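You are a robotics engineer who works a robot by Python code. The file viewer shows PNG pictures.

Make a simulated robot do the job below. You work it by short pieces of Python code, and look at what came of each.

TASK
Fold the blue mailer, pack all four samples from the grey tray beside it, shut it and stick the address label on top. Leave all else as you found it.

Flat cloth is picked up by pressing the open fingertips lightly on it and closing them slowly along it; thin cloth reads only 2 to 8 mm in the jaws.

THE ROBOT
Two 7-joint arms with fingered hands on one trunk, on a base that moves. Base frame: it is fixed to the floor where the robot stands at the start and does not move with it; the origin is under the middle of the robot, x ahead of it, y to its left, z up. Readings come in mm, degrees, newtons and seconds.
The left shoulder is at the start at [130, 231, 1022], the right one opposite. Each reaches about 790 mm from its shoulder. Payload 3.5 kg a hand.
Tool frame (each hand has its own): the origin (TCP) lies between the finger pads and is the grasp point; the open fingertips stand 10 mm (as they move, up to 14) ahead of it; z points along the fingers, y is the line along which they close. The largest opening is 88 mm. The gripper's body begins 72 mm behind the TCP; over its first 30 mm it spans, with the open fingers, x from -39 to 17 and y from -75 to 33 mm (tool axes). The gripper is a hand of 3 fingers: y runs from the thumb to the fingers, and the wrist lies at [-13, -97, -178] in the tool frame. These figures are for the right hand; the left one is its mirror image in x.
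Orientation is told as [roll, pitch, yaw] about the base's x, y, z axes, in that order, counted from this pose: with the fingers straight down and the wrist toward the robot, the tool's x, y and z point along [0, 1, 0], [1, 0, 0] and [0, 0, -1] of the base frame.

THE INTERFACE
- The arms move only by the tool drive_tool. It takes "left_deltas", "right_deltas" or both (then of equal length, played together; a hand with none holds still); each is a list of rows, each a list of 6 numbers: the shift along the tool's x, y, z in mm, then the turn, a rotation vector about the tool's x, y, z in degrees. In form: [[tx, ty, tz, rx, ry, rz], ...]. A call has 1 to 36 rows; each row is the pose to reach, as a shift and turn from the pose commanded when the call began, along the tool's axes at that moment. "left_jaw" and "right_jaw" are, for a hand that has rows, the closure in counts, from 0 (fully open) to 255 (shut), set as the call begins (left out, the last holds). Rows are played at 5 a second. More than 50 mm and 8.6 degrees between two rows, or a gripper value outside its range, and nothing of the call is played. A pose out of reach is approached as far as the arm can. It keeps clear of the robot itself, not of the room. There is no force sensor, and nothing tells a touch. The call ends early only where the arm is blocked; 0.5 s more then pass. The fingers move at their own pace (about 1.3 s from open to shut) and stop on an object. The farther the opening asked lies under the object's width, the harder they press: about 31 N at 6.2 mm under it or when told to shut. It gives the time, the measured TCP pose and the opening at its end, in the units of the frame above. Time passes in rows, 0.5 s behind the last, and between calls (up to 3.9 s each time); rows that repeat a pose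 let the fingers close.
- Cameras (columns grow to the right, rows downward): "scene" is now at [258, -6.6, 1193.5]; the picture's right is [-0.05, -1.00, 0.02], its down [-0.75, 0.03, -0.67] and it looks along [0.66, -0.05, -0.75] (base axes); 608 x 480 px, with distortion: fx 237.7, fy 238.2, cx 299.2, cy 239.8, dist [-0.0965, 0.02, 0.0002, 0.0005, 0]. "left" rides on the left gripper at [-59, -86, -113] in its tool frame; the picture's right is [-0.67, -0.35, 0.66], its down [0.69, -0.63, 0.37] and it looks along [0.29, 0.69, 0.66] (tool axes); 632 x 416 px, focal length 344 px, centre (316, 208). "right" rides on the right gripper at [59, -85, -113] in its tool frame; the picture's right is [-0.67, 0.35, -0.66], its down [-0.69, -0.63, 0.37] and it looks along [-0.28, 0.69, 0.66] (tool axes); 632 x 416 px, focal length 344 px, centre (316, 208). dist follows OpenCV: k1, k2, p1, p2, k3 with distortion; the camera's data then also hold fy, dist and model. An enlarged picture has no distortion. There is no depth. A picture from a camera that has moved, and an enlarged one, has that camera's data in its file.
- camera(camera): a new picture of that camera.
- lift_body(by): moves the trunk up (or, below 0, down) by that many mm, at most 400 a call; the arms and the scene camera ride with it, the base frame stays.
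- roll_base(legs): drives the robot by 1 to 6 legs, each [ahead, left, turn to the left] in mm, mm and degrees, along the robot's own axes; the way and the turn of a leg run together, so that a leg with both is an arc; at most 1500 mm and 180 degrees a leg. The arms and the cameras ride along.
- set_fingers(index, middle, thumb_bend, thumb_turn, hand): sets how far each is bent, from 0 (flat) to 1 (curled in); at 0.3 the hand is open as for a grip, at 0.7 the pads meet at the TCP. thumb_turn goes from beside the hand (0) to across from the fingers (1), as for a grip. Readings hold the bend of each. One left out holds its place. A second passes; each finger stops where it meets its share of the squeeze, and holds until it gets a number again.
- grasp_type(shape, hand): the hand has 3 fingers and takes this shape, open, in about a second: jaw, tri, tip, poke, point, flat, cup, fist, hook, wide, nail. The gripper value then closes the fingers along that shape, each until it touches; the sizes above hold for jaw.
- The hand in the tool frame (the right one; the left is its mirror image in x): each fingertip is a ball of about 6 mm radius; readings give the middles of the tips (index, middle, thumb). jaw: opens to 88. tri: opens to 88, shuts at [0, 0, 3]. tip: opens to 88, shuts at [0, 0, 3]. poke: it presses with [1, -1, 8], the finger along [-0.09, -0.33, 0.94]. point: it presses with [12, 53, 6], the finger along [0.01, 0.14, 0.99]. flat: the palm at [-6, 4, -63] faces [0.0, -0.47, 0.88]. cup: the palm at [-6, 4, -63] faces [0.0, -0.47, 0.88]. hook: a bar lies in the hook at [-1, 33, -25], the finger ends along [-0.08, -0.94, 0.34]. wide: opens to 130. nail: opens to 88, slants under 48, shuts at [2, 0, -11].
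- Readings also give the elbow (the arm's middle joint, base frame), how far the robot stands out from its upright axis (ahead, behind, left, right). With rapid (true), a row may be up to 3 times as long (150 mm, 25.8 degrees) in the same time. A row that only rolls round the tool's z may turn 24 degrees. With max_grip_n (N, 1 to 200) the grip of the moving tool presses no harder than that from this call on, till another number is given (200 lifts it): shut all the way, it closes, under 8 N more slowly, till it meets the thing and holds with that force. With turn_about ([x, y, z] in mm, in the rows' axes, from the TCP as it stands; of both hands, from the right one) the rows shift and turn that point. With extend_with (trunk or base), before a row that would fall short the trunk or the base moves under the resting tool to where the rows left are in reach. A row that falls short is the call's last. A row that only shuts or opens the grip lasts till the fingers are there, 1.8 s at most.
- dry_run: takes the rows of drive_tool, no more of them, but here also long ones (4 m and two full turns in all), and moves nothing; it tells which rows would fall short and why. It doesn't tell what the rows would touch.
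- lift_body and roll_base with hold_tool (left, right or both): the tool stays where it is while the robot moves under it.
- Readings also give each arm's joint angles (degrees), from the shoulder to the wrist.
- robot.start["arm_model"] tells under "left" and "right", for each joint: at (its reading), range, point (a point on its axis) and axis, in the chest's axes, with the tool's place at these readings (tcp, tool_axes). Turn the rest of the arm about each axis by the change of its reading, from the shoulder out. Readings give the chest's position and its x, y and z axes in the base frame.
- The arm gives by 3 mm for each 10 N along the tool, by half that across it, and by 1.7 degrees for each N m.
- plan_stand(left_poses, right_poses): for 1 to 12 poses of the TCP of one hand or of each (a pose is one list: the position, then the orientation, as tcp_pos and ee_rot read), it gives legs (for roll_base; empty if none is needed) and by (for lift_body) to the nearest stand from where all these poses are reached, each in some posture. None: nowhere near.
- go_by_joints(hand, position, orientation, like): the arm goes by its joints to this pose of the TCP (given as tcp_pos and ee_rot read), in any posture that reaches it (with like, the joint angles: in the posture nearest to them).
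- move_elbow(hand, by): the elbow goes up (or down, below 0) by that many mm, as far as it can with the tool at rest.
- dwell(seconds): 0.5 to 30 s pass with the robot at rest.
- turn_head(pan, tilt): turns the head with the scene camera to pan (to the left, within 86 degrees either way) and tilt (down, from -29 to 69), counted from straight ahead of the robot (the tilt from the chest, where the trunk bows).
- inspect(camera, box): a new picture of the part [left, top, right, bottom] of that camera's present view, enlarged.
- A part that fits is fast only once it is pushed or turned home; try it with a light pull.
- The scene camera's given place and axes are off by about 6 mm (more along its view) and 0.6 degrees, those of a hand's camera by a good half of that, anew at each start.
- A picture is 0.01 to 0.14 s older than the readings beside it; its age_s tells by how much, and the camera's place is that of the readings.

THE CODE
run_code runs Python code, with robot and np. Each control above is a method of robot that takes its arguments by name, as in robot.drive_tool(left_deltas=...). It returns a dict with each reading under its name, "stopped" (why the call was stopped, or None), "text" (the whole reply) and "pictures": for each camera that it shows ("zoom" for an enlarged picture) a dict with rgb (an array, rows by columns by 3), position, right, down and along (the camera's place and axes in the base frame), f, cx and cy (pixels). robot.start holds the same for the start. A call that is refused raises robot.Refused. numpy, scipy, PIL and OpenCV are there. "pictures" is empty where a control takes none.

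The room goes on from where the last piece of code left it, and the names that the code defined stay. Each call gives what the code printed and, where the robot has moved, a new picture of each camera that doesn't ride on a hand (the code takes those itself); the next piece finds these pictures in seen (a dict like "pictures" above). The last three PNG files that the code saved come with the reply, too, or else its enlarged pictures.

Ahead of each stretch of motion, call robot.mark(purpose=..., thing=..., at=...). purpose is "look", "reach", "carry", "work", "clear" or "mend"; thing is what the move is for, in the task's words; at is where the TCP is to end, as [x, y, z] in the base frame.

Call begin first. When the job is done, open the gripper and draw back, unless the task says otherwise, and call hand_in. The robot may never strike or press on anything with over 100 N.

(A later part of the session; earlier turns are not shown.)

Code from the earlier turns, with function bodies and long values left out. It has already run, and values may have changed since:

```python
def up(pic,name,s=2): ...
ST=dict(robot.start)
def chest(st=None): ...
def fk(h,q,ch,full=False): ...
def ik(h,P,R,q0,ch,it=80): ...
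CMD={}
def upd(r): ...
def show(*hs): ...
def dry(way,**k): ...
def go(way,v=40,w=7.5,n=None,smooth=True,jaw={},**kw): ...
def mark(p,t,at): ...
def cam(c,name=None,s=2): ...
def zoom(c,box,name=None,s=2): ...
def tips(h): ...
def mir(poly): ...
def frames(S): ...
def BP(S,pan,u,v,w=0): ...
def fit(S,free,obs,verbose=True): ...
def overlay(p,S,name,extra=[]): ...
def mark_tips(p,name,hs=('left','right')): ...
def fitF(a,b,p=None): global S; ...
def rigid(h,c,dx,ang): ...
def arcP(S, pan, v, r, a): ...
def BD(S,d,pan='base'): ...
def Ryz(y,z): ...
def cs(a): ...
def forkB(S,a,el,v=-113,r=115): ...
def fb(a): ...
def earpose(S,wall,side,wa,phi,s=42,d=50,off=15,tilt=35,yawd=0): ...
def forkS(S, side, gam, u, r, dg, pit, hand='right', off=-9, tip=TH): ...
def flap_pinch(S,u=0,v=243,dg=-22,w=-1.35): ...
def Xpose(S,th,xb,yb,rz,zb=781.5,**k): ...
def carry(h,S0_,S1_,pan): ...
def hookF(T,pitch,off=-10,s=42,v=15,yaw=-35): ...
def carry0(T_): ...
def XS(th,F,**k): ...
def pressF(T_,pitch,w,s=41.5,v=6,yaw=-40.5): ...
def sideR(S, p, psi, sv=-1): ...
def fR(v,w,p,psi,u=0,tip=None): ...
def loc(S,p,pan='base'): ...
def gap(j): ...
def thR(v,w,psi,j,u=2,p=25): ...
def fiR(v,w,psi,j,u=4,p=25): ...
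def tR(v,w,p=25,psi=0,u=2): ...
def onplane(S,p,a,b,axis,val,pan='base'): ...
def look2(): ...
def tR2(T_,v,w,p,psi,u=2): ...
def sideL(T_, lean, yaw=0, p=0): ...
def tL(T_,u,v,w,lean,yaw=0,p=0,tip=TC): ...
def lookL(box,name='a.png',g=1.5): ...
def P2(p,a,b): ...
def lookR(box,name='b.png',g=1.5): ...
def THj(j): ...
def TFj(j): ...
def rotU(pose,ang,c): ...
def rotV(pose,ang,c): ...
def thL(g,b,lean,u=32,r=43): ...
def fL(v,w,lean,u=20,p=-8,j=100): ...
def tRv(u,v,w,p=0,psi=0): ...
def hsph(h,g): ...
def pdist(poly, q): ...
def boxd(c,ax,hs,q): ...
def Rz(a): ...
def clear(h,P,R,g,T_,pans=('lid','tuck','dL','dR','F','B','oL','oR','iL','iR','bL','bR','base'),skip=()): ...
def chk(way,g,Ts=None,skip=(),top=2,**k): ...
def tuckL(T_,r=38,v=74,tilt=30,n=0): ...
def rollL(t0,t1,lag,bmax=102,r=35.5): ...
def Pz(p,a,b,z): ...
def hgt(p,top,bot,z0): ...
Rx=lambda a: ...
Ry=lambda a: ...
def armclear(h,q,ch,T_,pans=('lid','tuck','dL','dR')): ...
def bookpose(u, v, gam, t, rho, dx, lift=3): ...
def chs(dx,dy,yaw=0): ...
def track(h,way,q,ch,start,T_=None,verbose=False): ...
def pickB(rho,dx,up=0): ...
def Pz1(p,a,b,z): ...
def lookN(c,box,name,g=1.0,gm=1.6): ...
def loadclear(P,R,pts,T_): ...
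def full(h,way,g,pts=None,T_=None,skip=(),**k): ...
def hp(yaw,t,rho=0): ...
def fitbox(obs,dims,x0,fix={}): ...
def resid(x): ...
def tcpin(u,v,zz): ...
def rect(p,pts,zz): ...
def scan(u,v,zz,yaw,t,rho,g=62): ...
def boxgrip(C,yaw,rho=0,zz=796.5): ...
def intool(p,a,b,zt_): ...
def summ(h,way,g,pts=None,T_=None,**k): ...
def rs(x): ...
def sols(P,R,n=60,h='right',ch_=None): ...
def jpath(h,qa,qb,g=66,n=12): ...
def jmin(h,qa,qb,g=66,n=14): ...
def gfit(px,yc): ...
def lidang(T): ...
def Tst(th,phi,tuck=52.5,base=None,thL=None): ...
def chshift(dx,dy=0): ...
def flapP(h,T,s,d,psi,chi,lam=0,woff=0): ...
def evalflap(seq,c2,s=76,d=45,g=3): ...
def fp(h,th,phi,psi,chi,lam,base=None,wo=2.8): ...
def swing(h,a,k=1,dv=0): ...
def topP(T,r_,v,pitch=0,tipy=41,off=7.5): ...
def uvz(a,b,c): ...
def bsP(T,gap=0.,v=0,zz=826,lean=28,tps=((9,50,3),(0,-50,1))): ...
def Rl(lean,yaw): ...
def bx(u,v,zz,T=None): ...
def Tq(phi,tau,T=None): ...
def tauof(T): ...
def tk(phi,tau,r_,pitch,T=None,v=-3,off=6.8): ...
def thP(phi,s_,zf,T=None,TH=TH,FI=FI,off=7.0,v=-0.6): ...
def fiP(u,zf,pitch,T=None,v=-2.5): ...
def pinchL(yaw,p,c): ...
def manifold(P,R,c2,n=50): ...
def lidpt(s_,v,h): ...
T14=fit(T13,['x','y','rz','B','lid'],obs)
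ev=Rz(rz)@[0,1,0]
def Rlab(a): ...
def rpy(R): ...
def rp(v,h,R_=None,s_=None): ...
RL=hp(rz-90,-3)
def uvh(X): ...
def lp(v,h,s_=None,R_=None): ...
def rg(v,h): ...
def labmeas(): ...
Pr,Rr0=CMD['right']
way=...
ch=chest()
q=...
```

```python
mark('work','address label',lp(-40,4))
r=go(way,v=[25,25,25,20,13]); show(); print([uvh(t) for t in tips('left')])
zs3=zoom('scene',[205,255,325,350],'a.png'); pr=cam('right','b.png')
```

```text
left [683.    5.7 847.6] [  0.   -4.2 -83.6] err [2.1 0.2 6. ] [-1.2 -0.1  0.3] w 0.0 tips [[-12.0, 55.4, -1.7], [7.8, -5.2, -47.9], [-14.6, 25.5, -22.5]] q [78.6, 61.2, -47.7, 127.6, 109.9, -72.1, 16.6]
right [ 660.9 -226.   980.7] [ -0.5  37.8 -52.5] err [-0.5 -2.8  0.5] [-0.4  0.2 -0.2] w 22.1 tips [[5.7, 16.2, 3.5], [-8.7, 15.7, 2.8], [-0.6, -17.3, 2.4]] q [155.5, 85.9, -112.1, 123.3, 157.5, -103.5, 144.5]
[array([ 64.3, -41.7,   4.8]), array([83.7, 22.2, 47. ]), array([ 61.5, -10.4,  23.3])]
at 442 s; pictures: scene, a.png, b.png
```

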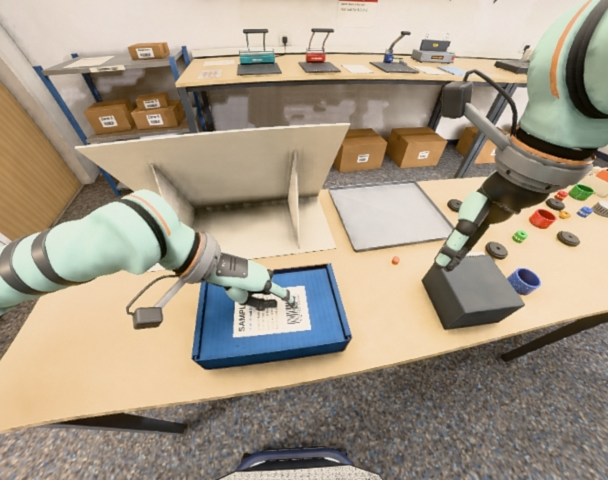

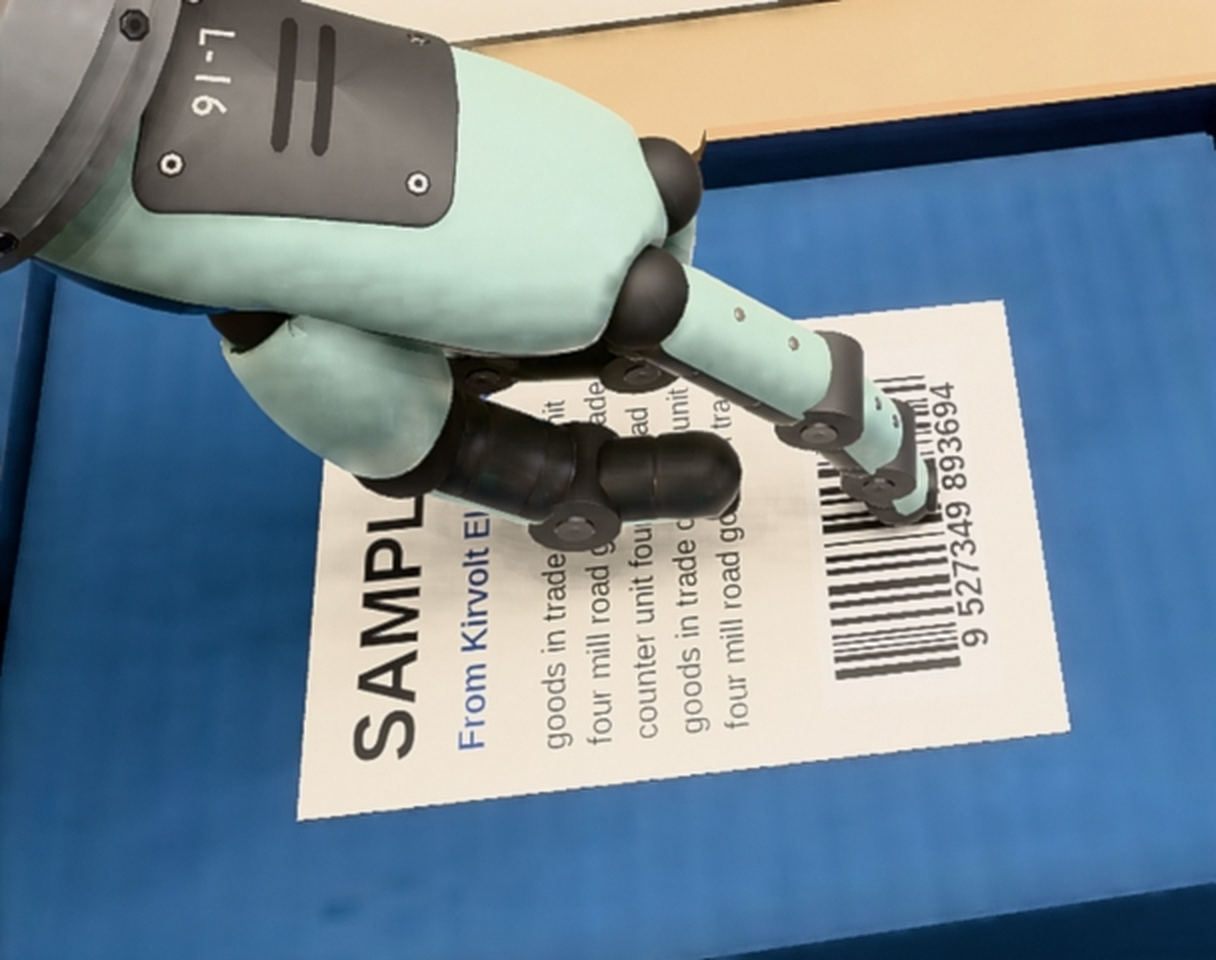

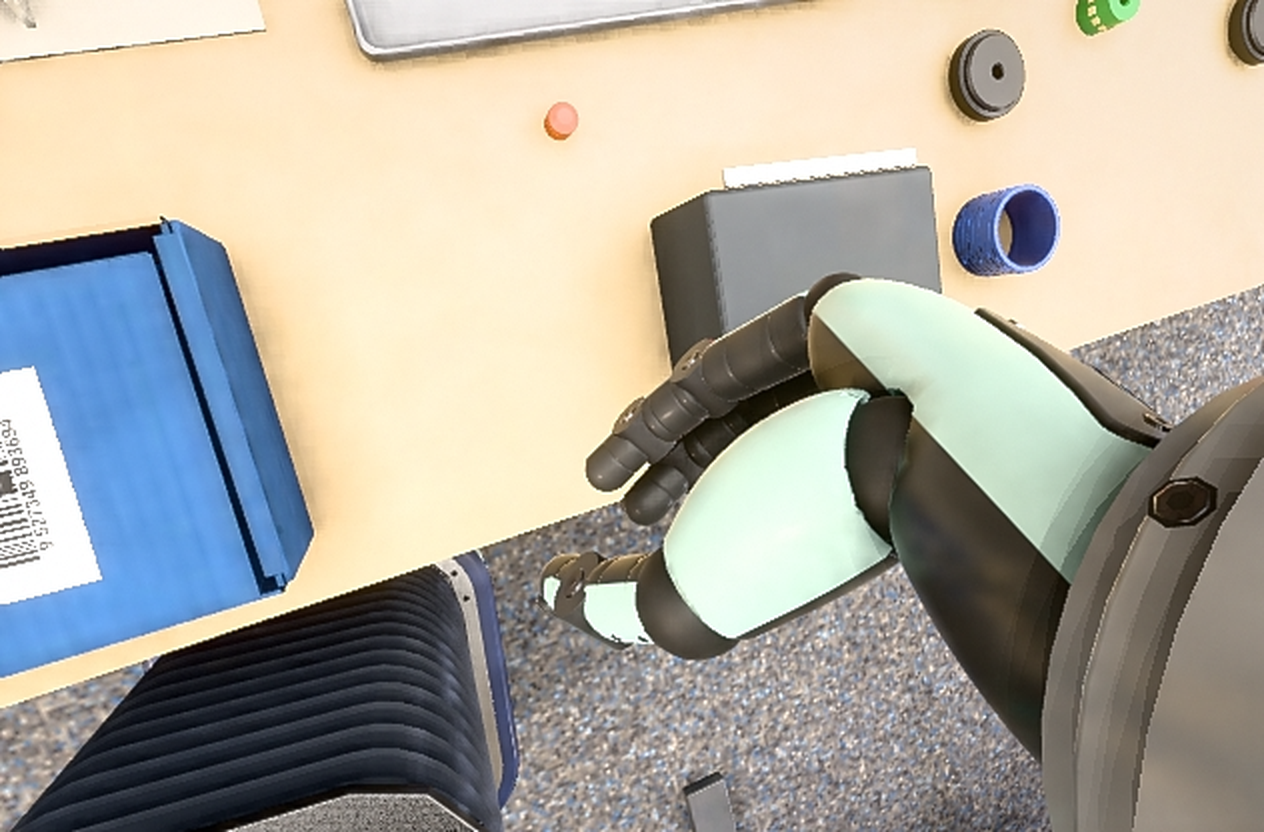

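```python
pl=cam('left','a.png'); z2=zoom('scene',[222,300,272,345],'b.png'); z3=zoom('right',[0,160,130,330],'c.png')
```

```text
at 442 s; pictures: a.png, b.png, c.png
```

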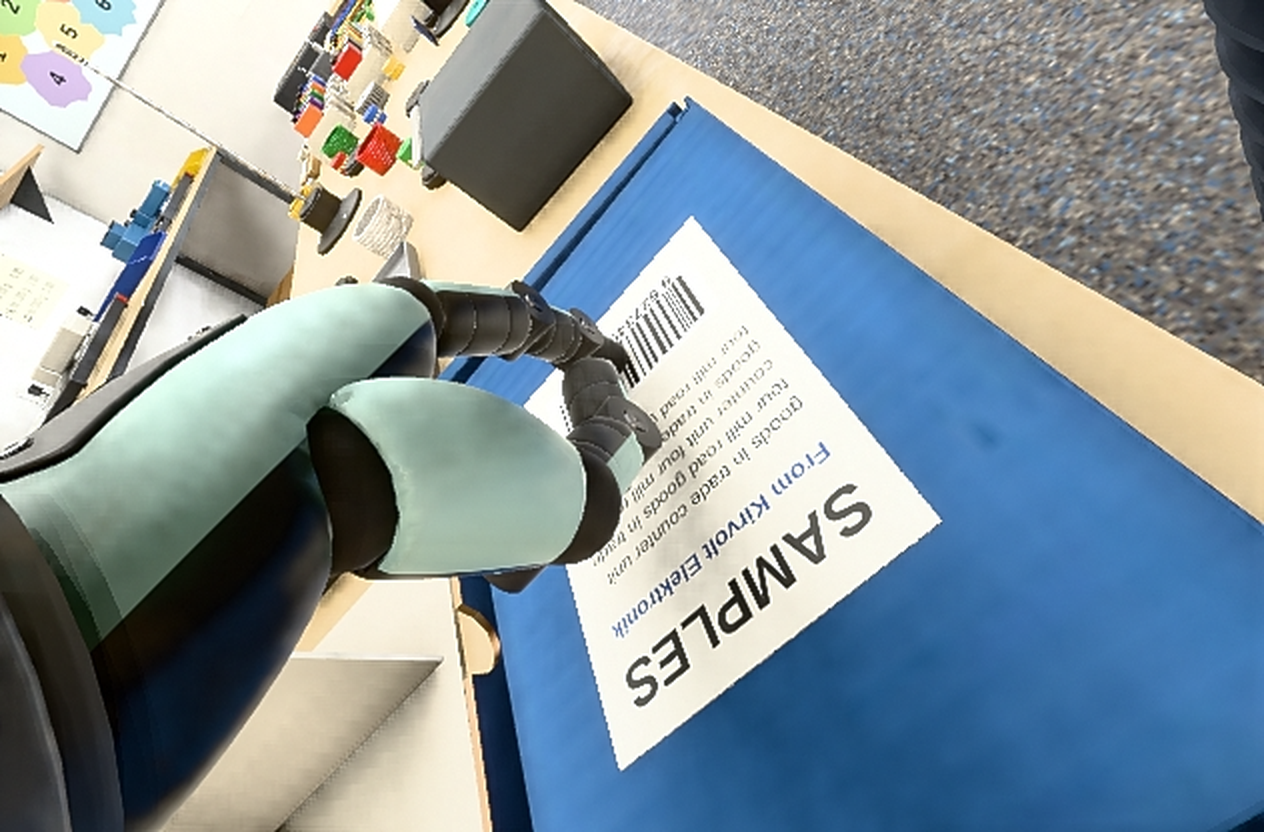

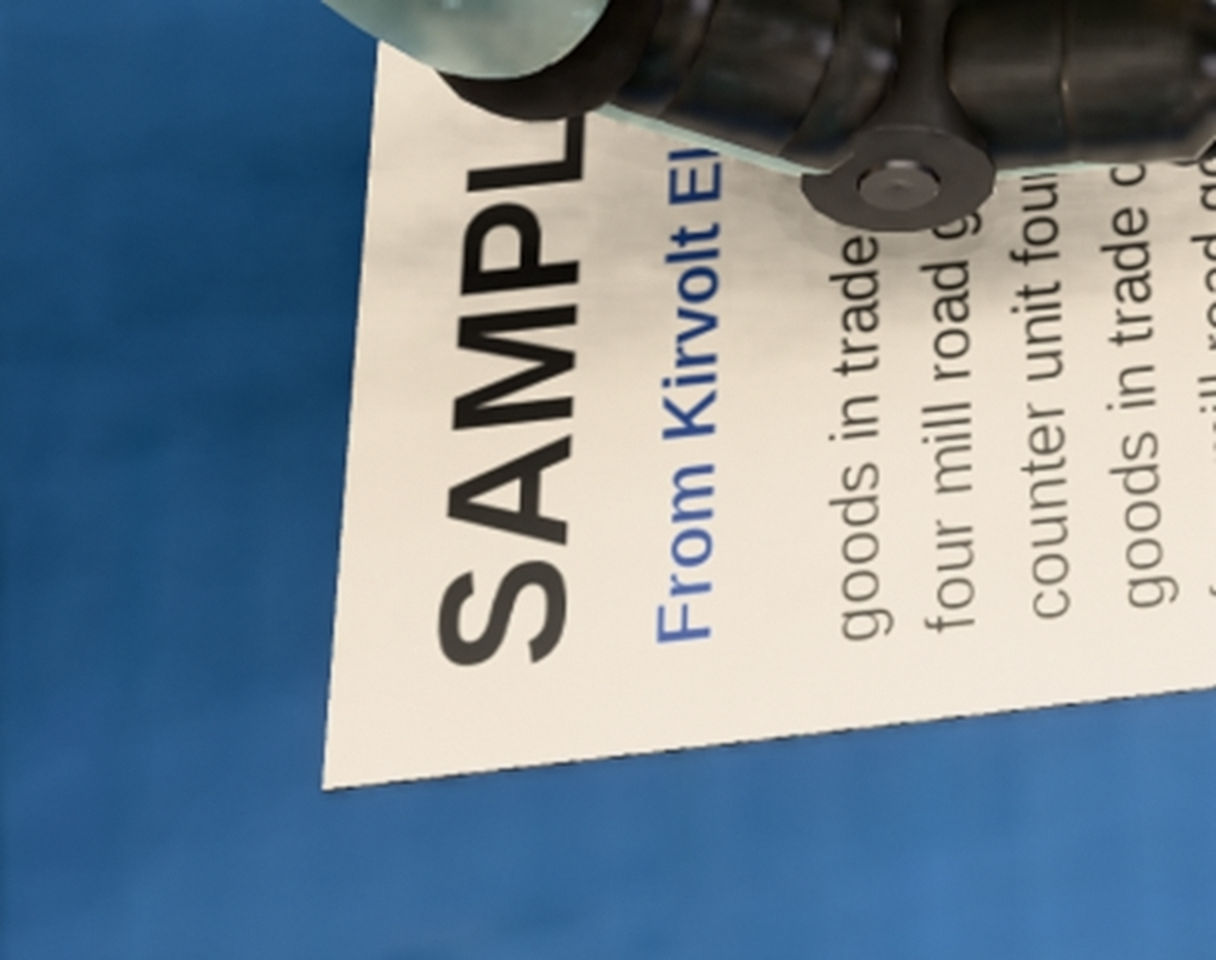

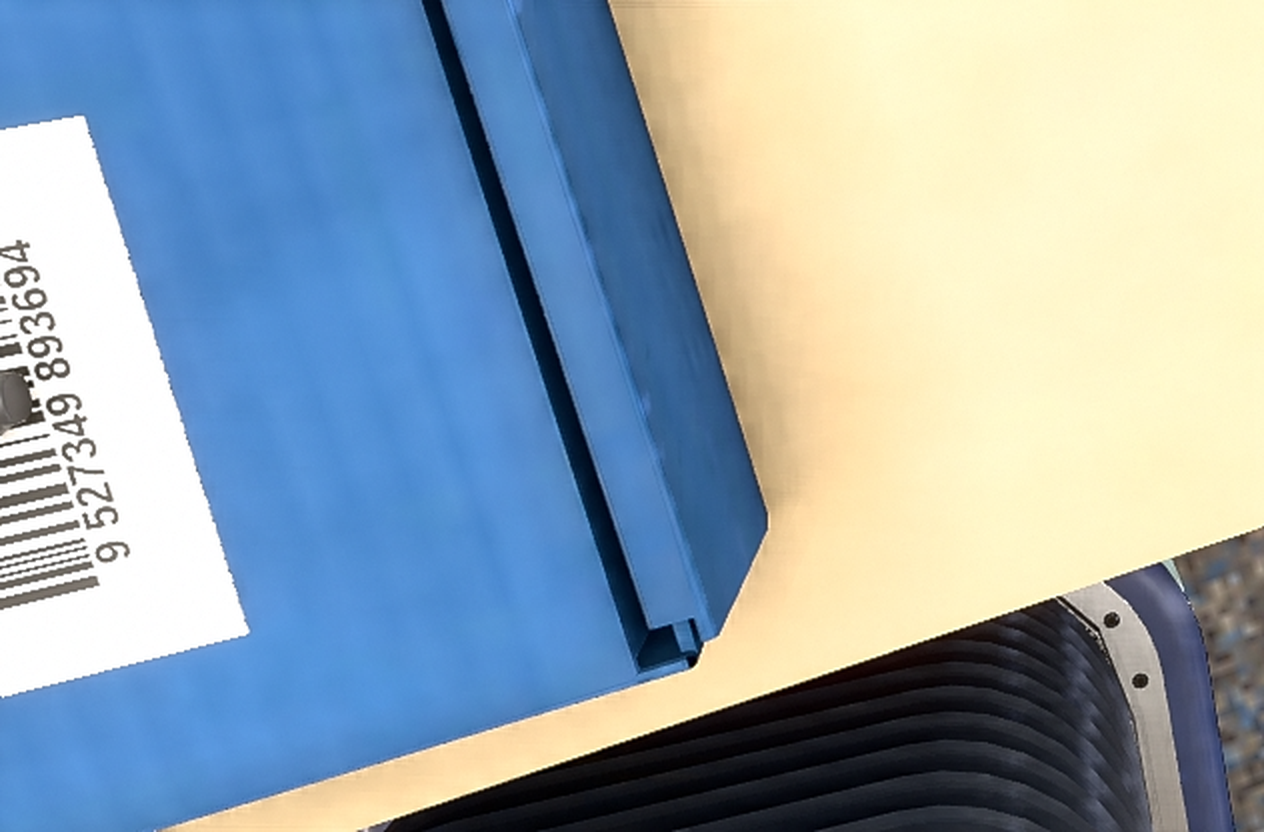

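```python
Pr,Rr0=CMD['right']
way={'left':[(lp(-38,15),RL),(lp(0,23),RL),(lp(36,18),RL),(lp(38,6),RL),(lp(38,-4),RL)],
     'right':[(Pr+[-10,-10,3],hp(-49,35)),(Pr+[-32,-28,7],hp(-42,29)),(Pr+[-54,-44,9],hp(-35,23)),(Pr+[-63,-50,10],hp(-32,20.5)),(Pr+[-68,-53,10],hp(-30,19))]}
vv=[22,30,30,14,7]
dry(way,v=vv)
q=np.array(ST['right_joint angles']);ch=chest()
for p,r in way['right']:
    q,e=ik('right',p,r,q,ch); print(p.round(0),q.round(0),round(e,1),fk('right',q,ch,True)[2][3].round(0))
```

```text
6 rows: every row is in reach
left fingertips at the last pose, as now bent (base frame): [[668.0, 27.0, 845.0], [681.0, 92.0, 888.0], [662.0, 57.0, 864.0]]
right fingertips at the last pose, as now bent (base frame): [[608.0, -282.0, 984.0], [601.0, -294.0, 984.0], [579.0, -271.0, 995.0]]
[ 651. -233.  983.] [ 156.   87. -112.  126.  156. -105.  143.] 0.0 [ 497. -498. 1187.]
[ 629. -251.  987.] [ 160.   92. -111.  132.  155. -110.  142.] 0.0 [ 478. -510. 1182.]
[ 607. -267.  989.] [ 164.   97. -110.  138.  154. -115.  141.] 0.0 [ 459. -524. 1171.]
[ 598. -273.  990.] [ 165.   99. -109.  141.  154. -117.  140.] 0.0 [ 451. -530. 1164.]
[ 593. -276.  990.] [ 168.  100. -111.  142.  154. -117.  139.] 2.3 [ 446. -532. 1163.]
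at 442 s; pictures: scene
```

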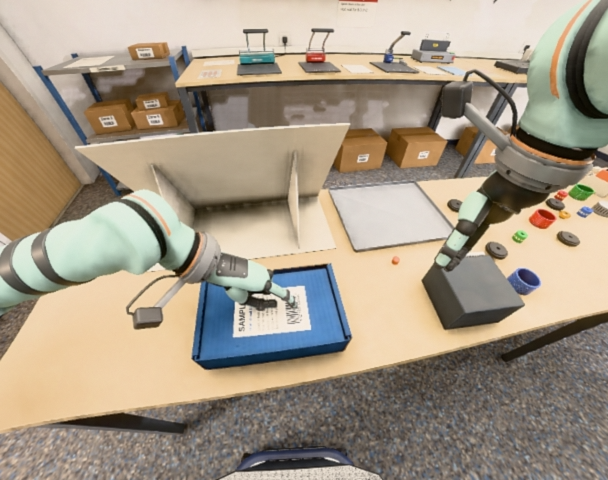

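```python
way['right']=[(Pr+[0,-10,3],hp(-51,37)),(Pr+[0,-26,8],hp(-49,35)),(Pr+[0,-40,12],hp(-47,33)),(Pr+[0,-44,13],hp(-46.5,32.5)),(Pr+[0,-45,13],hp(-46.5,32.5))]
dry(way,v=[18,28,28,10,5])
mark('work','address label',lp(38,4))
r=go(way,v=[18,28,28,10,5],jaw={'right':0}); show(); print([uvh(t) for t in tips('left')])
zs3=zoom('scene',[205,255,325,350],'a.png'); z3=zoom('left',[250,60,480,300],'b.png')
```

```text
7 rows: every row is in reach
left fingertips at the last pose, as now bent (base frame): [[668.0, 27.0, 845.0], [681.0, 92.0, 888.0], [662.0, 57.0, 864.0]]
right fingertips at the last pose, as now bent (base frame): [[673.0, -276.0, 984.0], [663.0, -286.0, 984.0], [651.0, -260.0, 1002.0]]
left [672.9  83.1 846.9] [ -0.1  -4.8 -83.6] err [0.1 0.8 6.3] [-1.8 -0.1  0.3] w 0.0 tips [[-12.0, 54.9, -1.2], [7.8, -5.2, -47.9], [-14.6, 25.5, -22.5]] q [67.2, 76.6, -38.8, 131.3, 120.7, -68.0, 0.9]
right [ 662.3 -272.7  995.3] [ -0.2  32.4 -46.9] err [ 0.9 -4.5  2.1] [-0.2  0.1 -0.3] w 129.6 tips [[5.3, 69.5, -11.8], [-10.4, 71.0, -10.7], [1.5, -71.3, -13.0]] q [155.1, 92.5, -108.7, 123.2, 157.4, -114.6, 141.3]
[array([62.4, 36.8,  4.1]), array([ 81.9, 100.7,  46.1]), array([59.6, 67.9, 22.8])]
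at 445 s; pictures: scene, a.png, b.png
```

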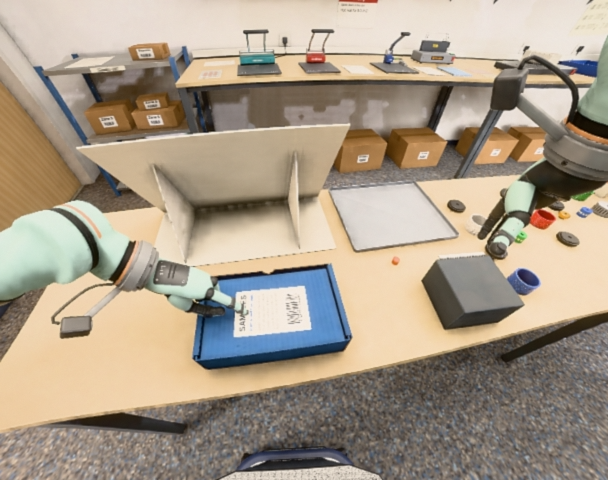

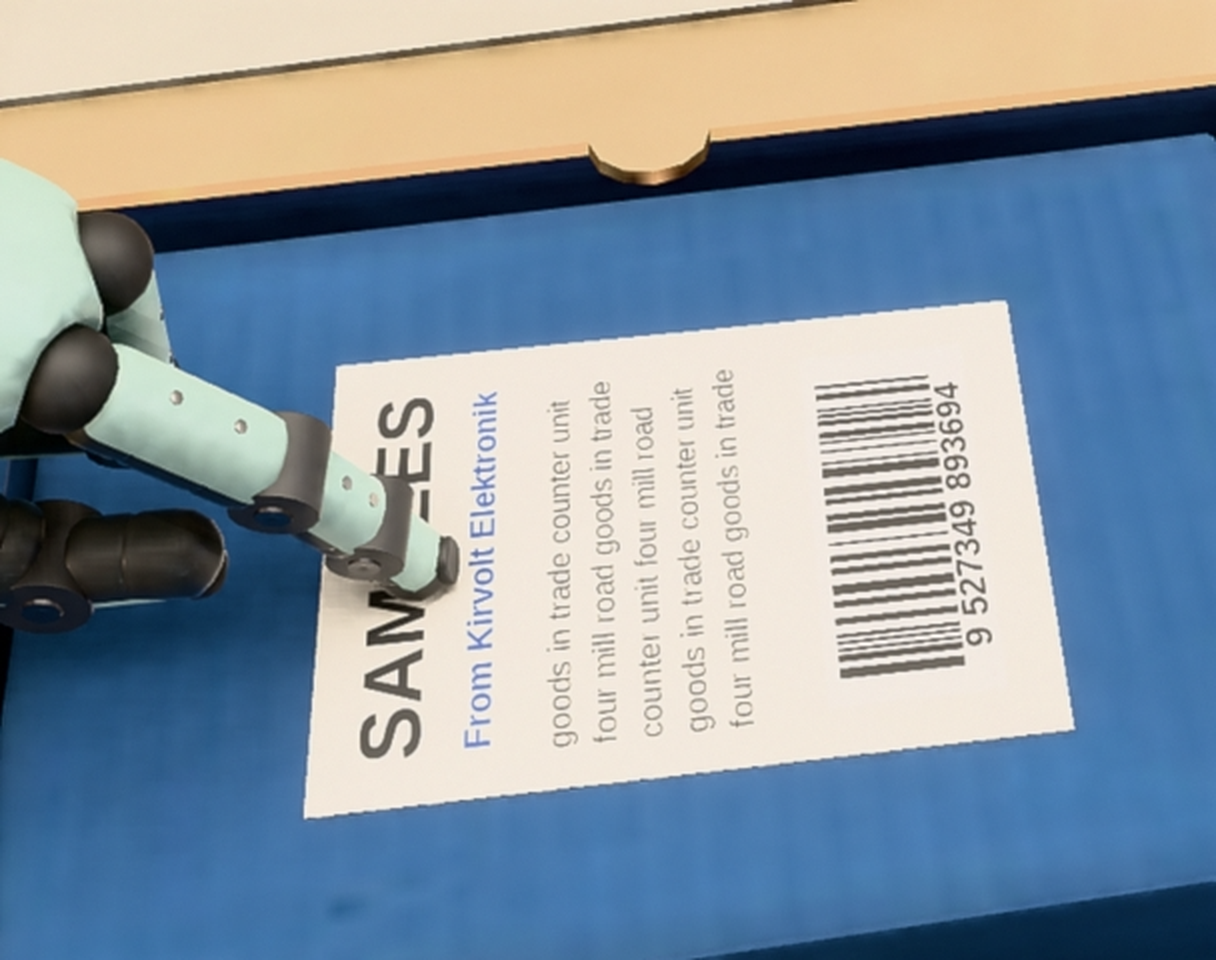

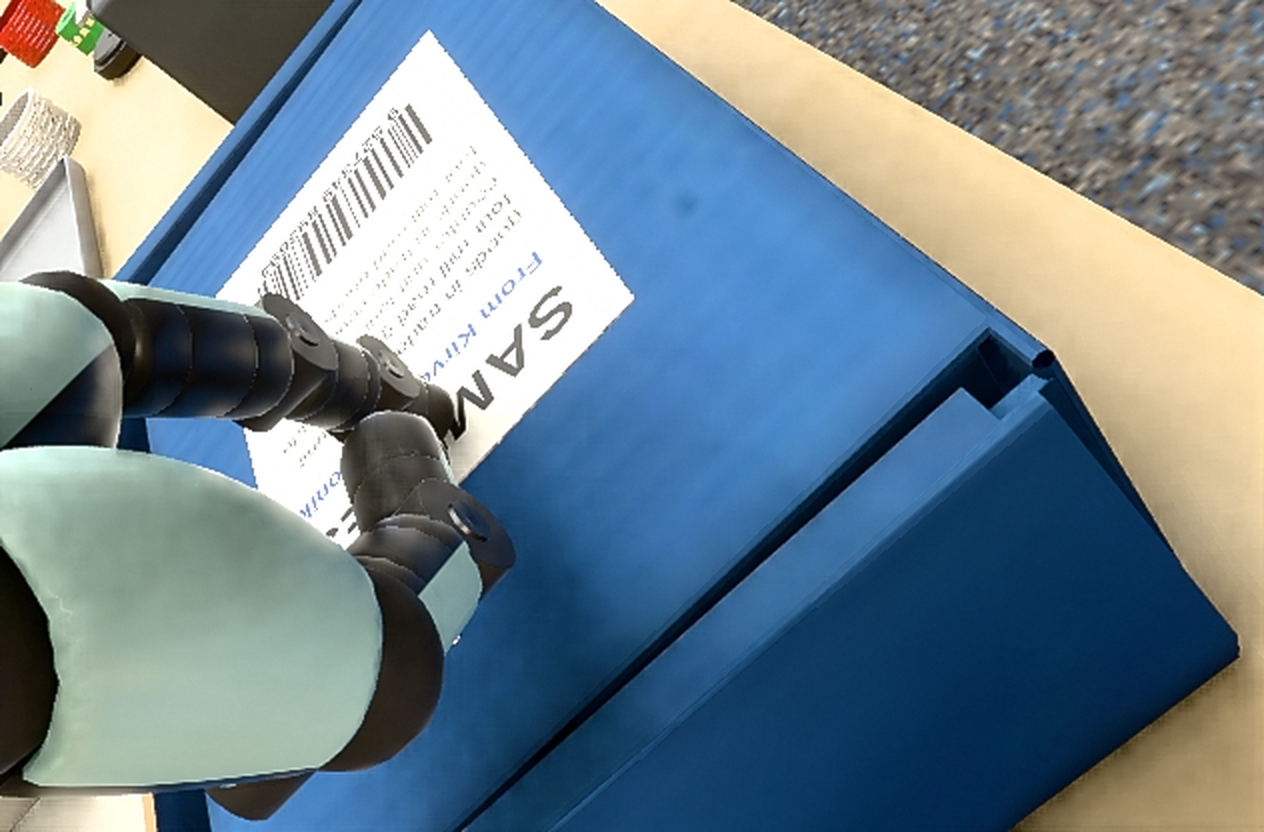

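```python
Pl,Rl0=CMD['left']
way={'left':[(Pl+[0,3,32],Rl0),(Pl+[-8,45,85],hp(-76,0)),(Pl+[-18,110,120],hp(-62,5))]}
dry(way,v=[22,40,40])
q=np.array(ST['left_joint angles']);ch=chest()
for p,r in way['left']:
    q,e=ik('left',p,r,q,ch); print(p.round(0),q.round(0),round(e,1),fk('left',q,ch,True)[2][3].round(0))
summ('left',way['left'],100,T_=T14,v=[22,40,40])
```

```text
6 rows: every row is in reach
left fingertips at the last pose, as now bent (base frame): [[670.0, 138.0, 957.0], [661.0, 198.0, 1009.0], [655.0, 161.0, 980.0]]
[673.  85. 873.] [ 73.  77. -39. 130. 126. -73.   3.] 0.0 [546. 444. 992.]
[665. 127. 926.] [ 76.  89. -34. 131. 136. -76.   8.] 0.0 [ 507.  464. 1043.]
[655. 192. 961.] [ 76. 106. -31. 130. 146. -78.  11.] 0.0 [ 435.  476. 1094.]
6 hand (2, 'lid', 'tipI', 0) arm (121, 'stand', 6, 0) ik 0.0 load (0,) q [ 71.  76. -40. 130. 123. -78.   3.] [ 77. 106. -31. 131. 146. -71.  12.]
at 445 s; pictures: scene
```

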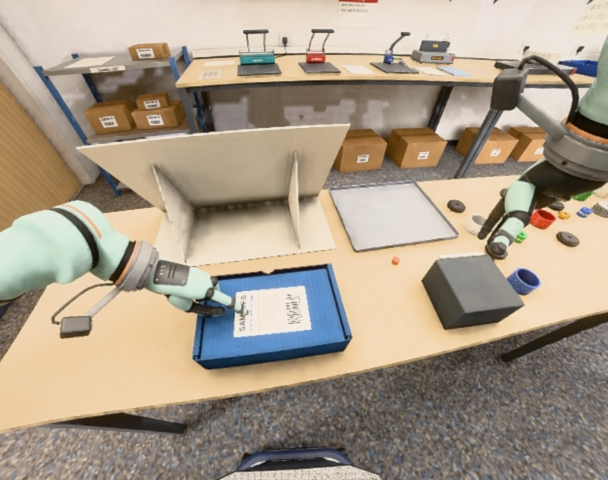

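```python
mark('clear','blue mailer',way['left'][-1][0])
r=go(way,v=[22,40,40])
upd(robot.grasp_type(shape='jaw',hand='left')); show()
ps=zoom('scene',[160,230,370,396],'a.png'); pl=cam('left','b.png'); pr=cam('right','c.png')
```

```text
left [652.5 192.1 960.1] [  0.1   5.2 -61.9] err [-2.3 -0.2 -0.5] [0.2 0.  0.1] w 81.2 tips [[-4.9, 47.8, 2.4], [8.5, 46.3, 3.8], [-1.2, -43.7, 2.6]] q [75.7, 107.8, -30.7, 131.7, 146.4, -77.1, 11.1]
right [ 662.4 -272.7  995.2] [ -0.3  32.4 -46.9] err [ 1.  -4.5  2. ] [-0.2  0.1 -0.2] w 129.6 tips [[5.3, 69.5, -11.8], [-10.4, 71.0, -10.7], [1.5, -71.3, -13.0]] q [155.2, 92.5, -108.7, 123.3, 157.4, -114.7, 141.4]
at 448 s; pictures: scene, a.png, b.png, c.png
```

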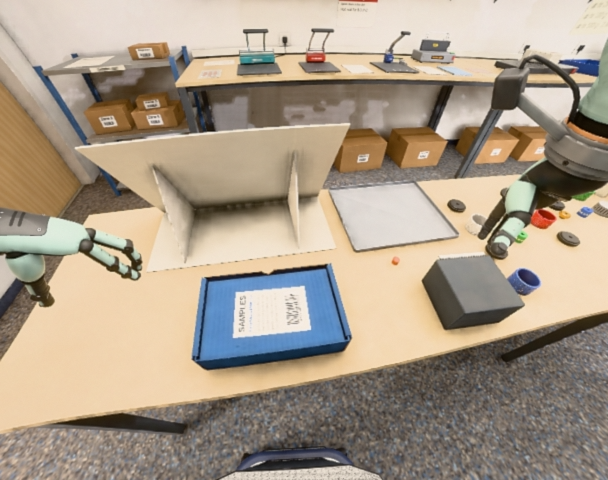

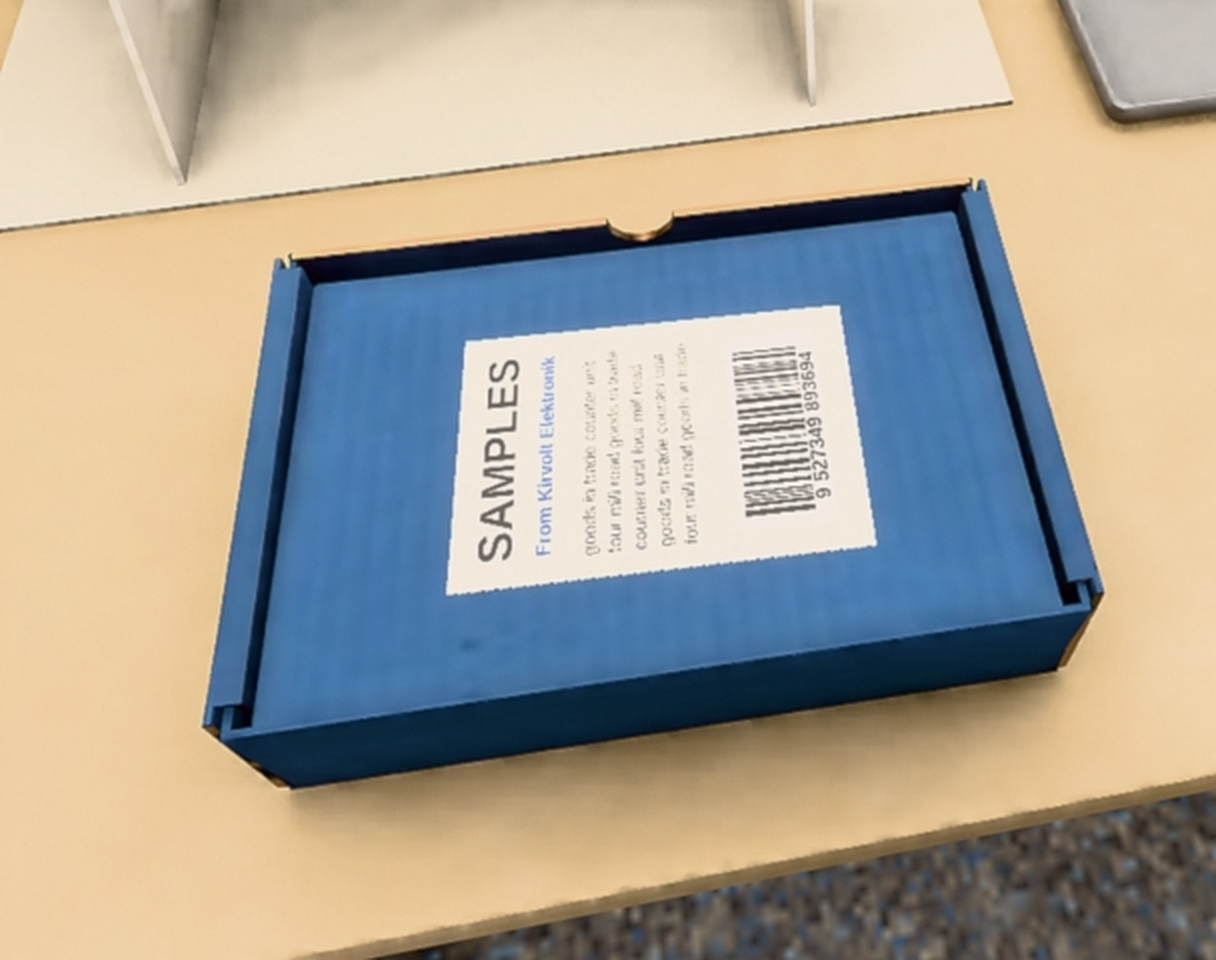

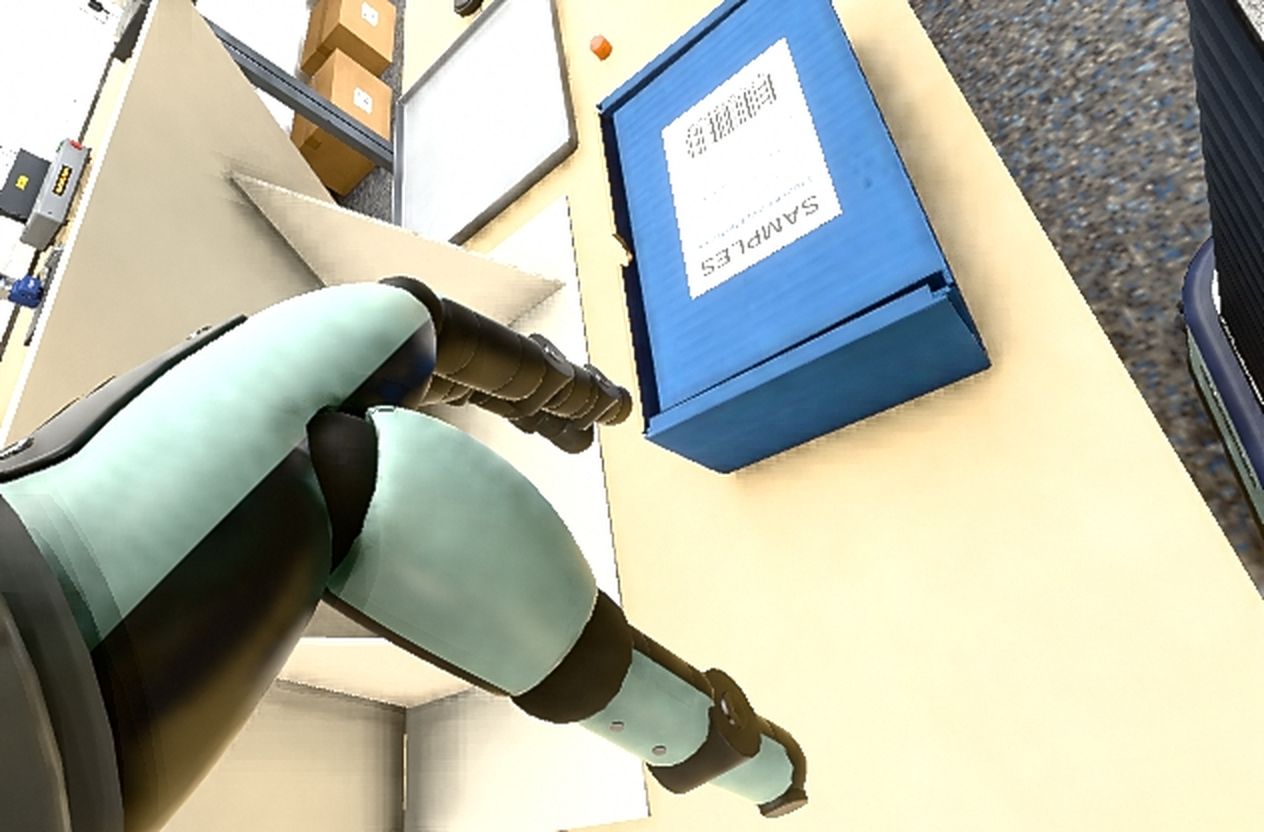

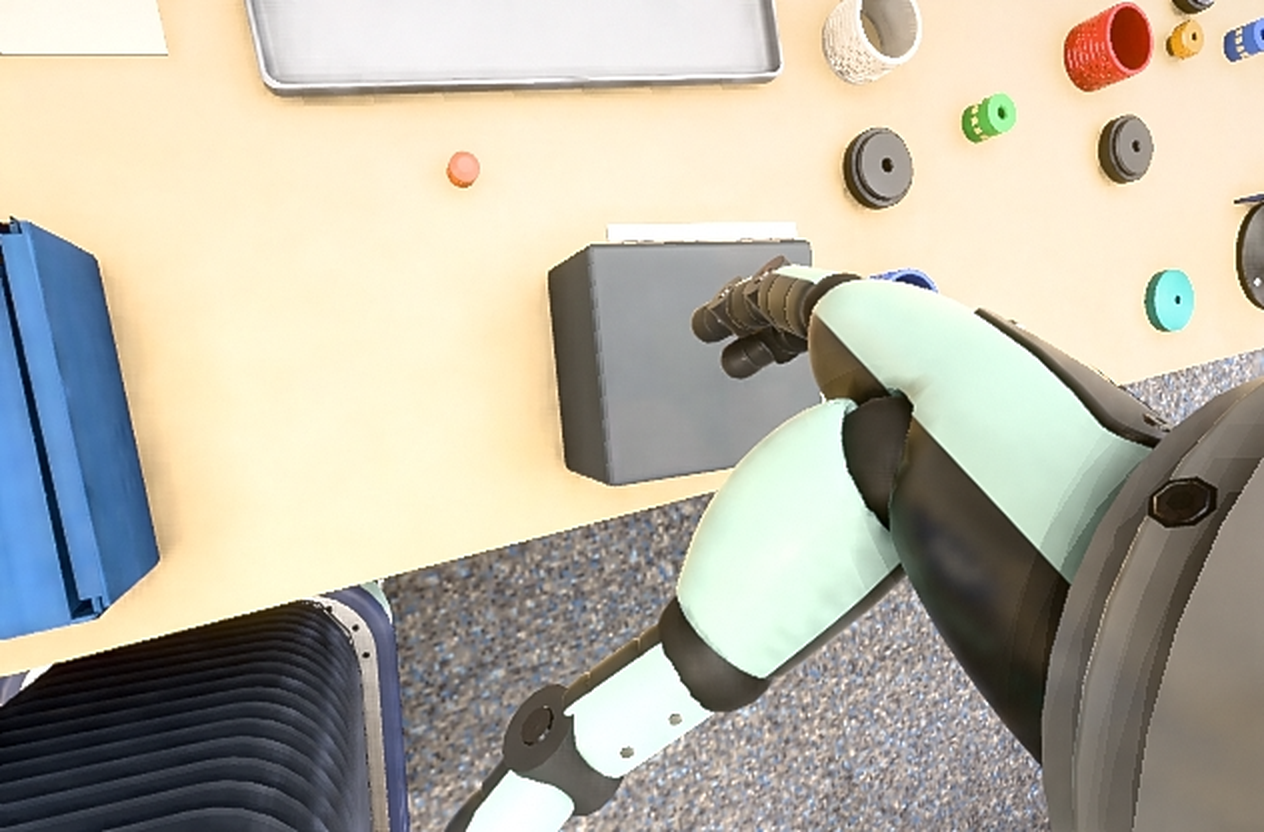

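```python
p0=robot.start['pictures']['scene']; up(p0,'a.png',2); psn=cam('scene','b.png')
print(ST['left_elbow'],ST['right_elbow'])
```

```text
[427.6, 475.8, 1102.3] [479.4, -515.0, 1168.5]
at 448 s; pictures: a.png, b.png
```

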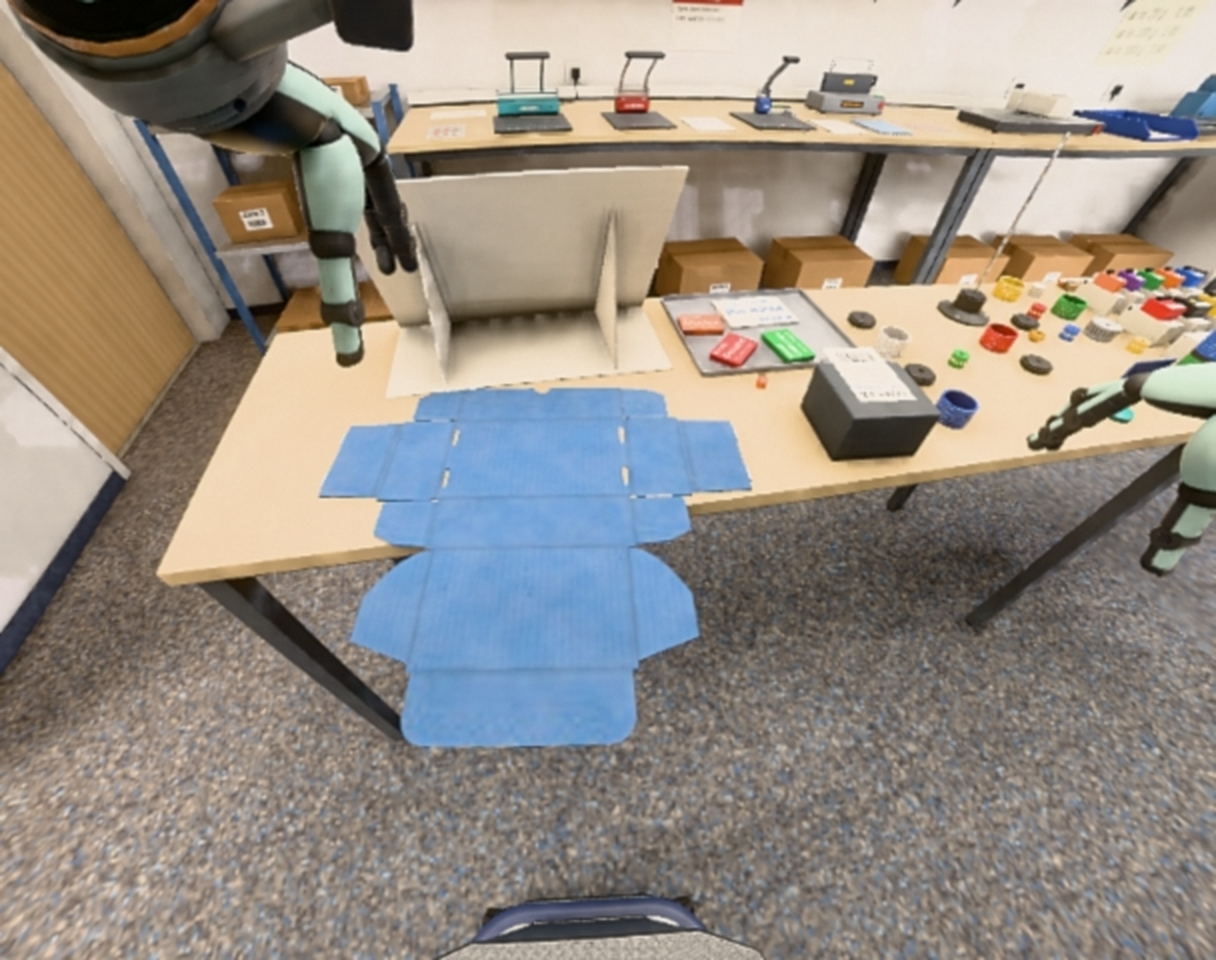

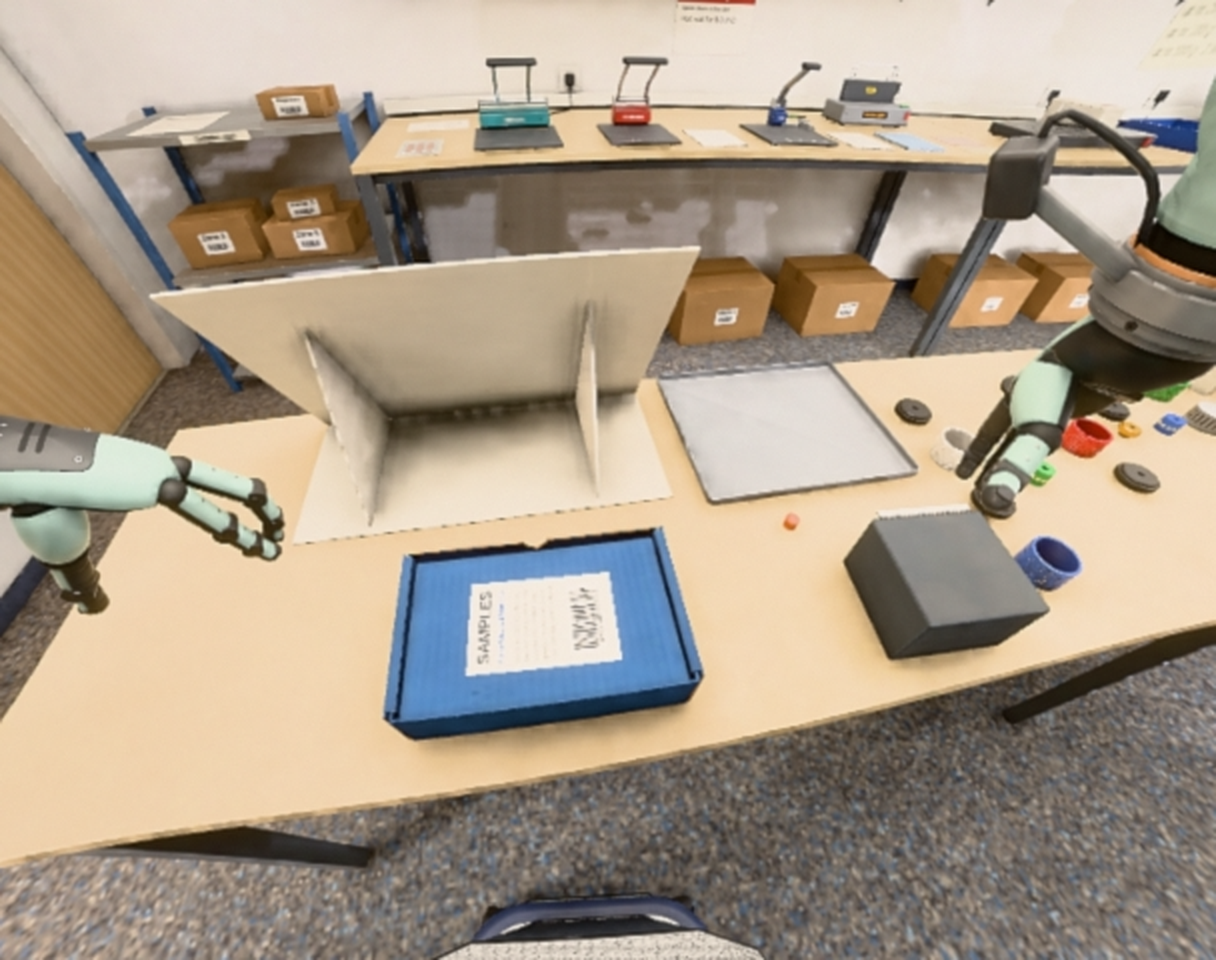

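Request:
hand_in()

```text
Handed in.
```

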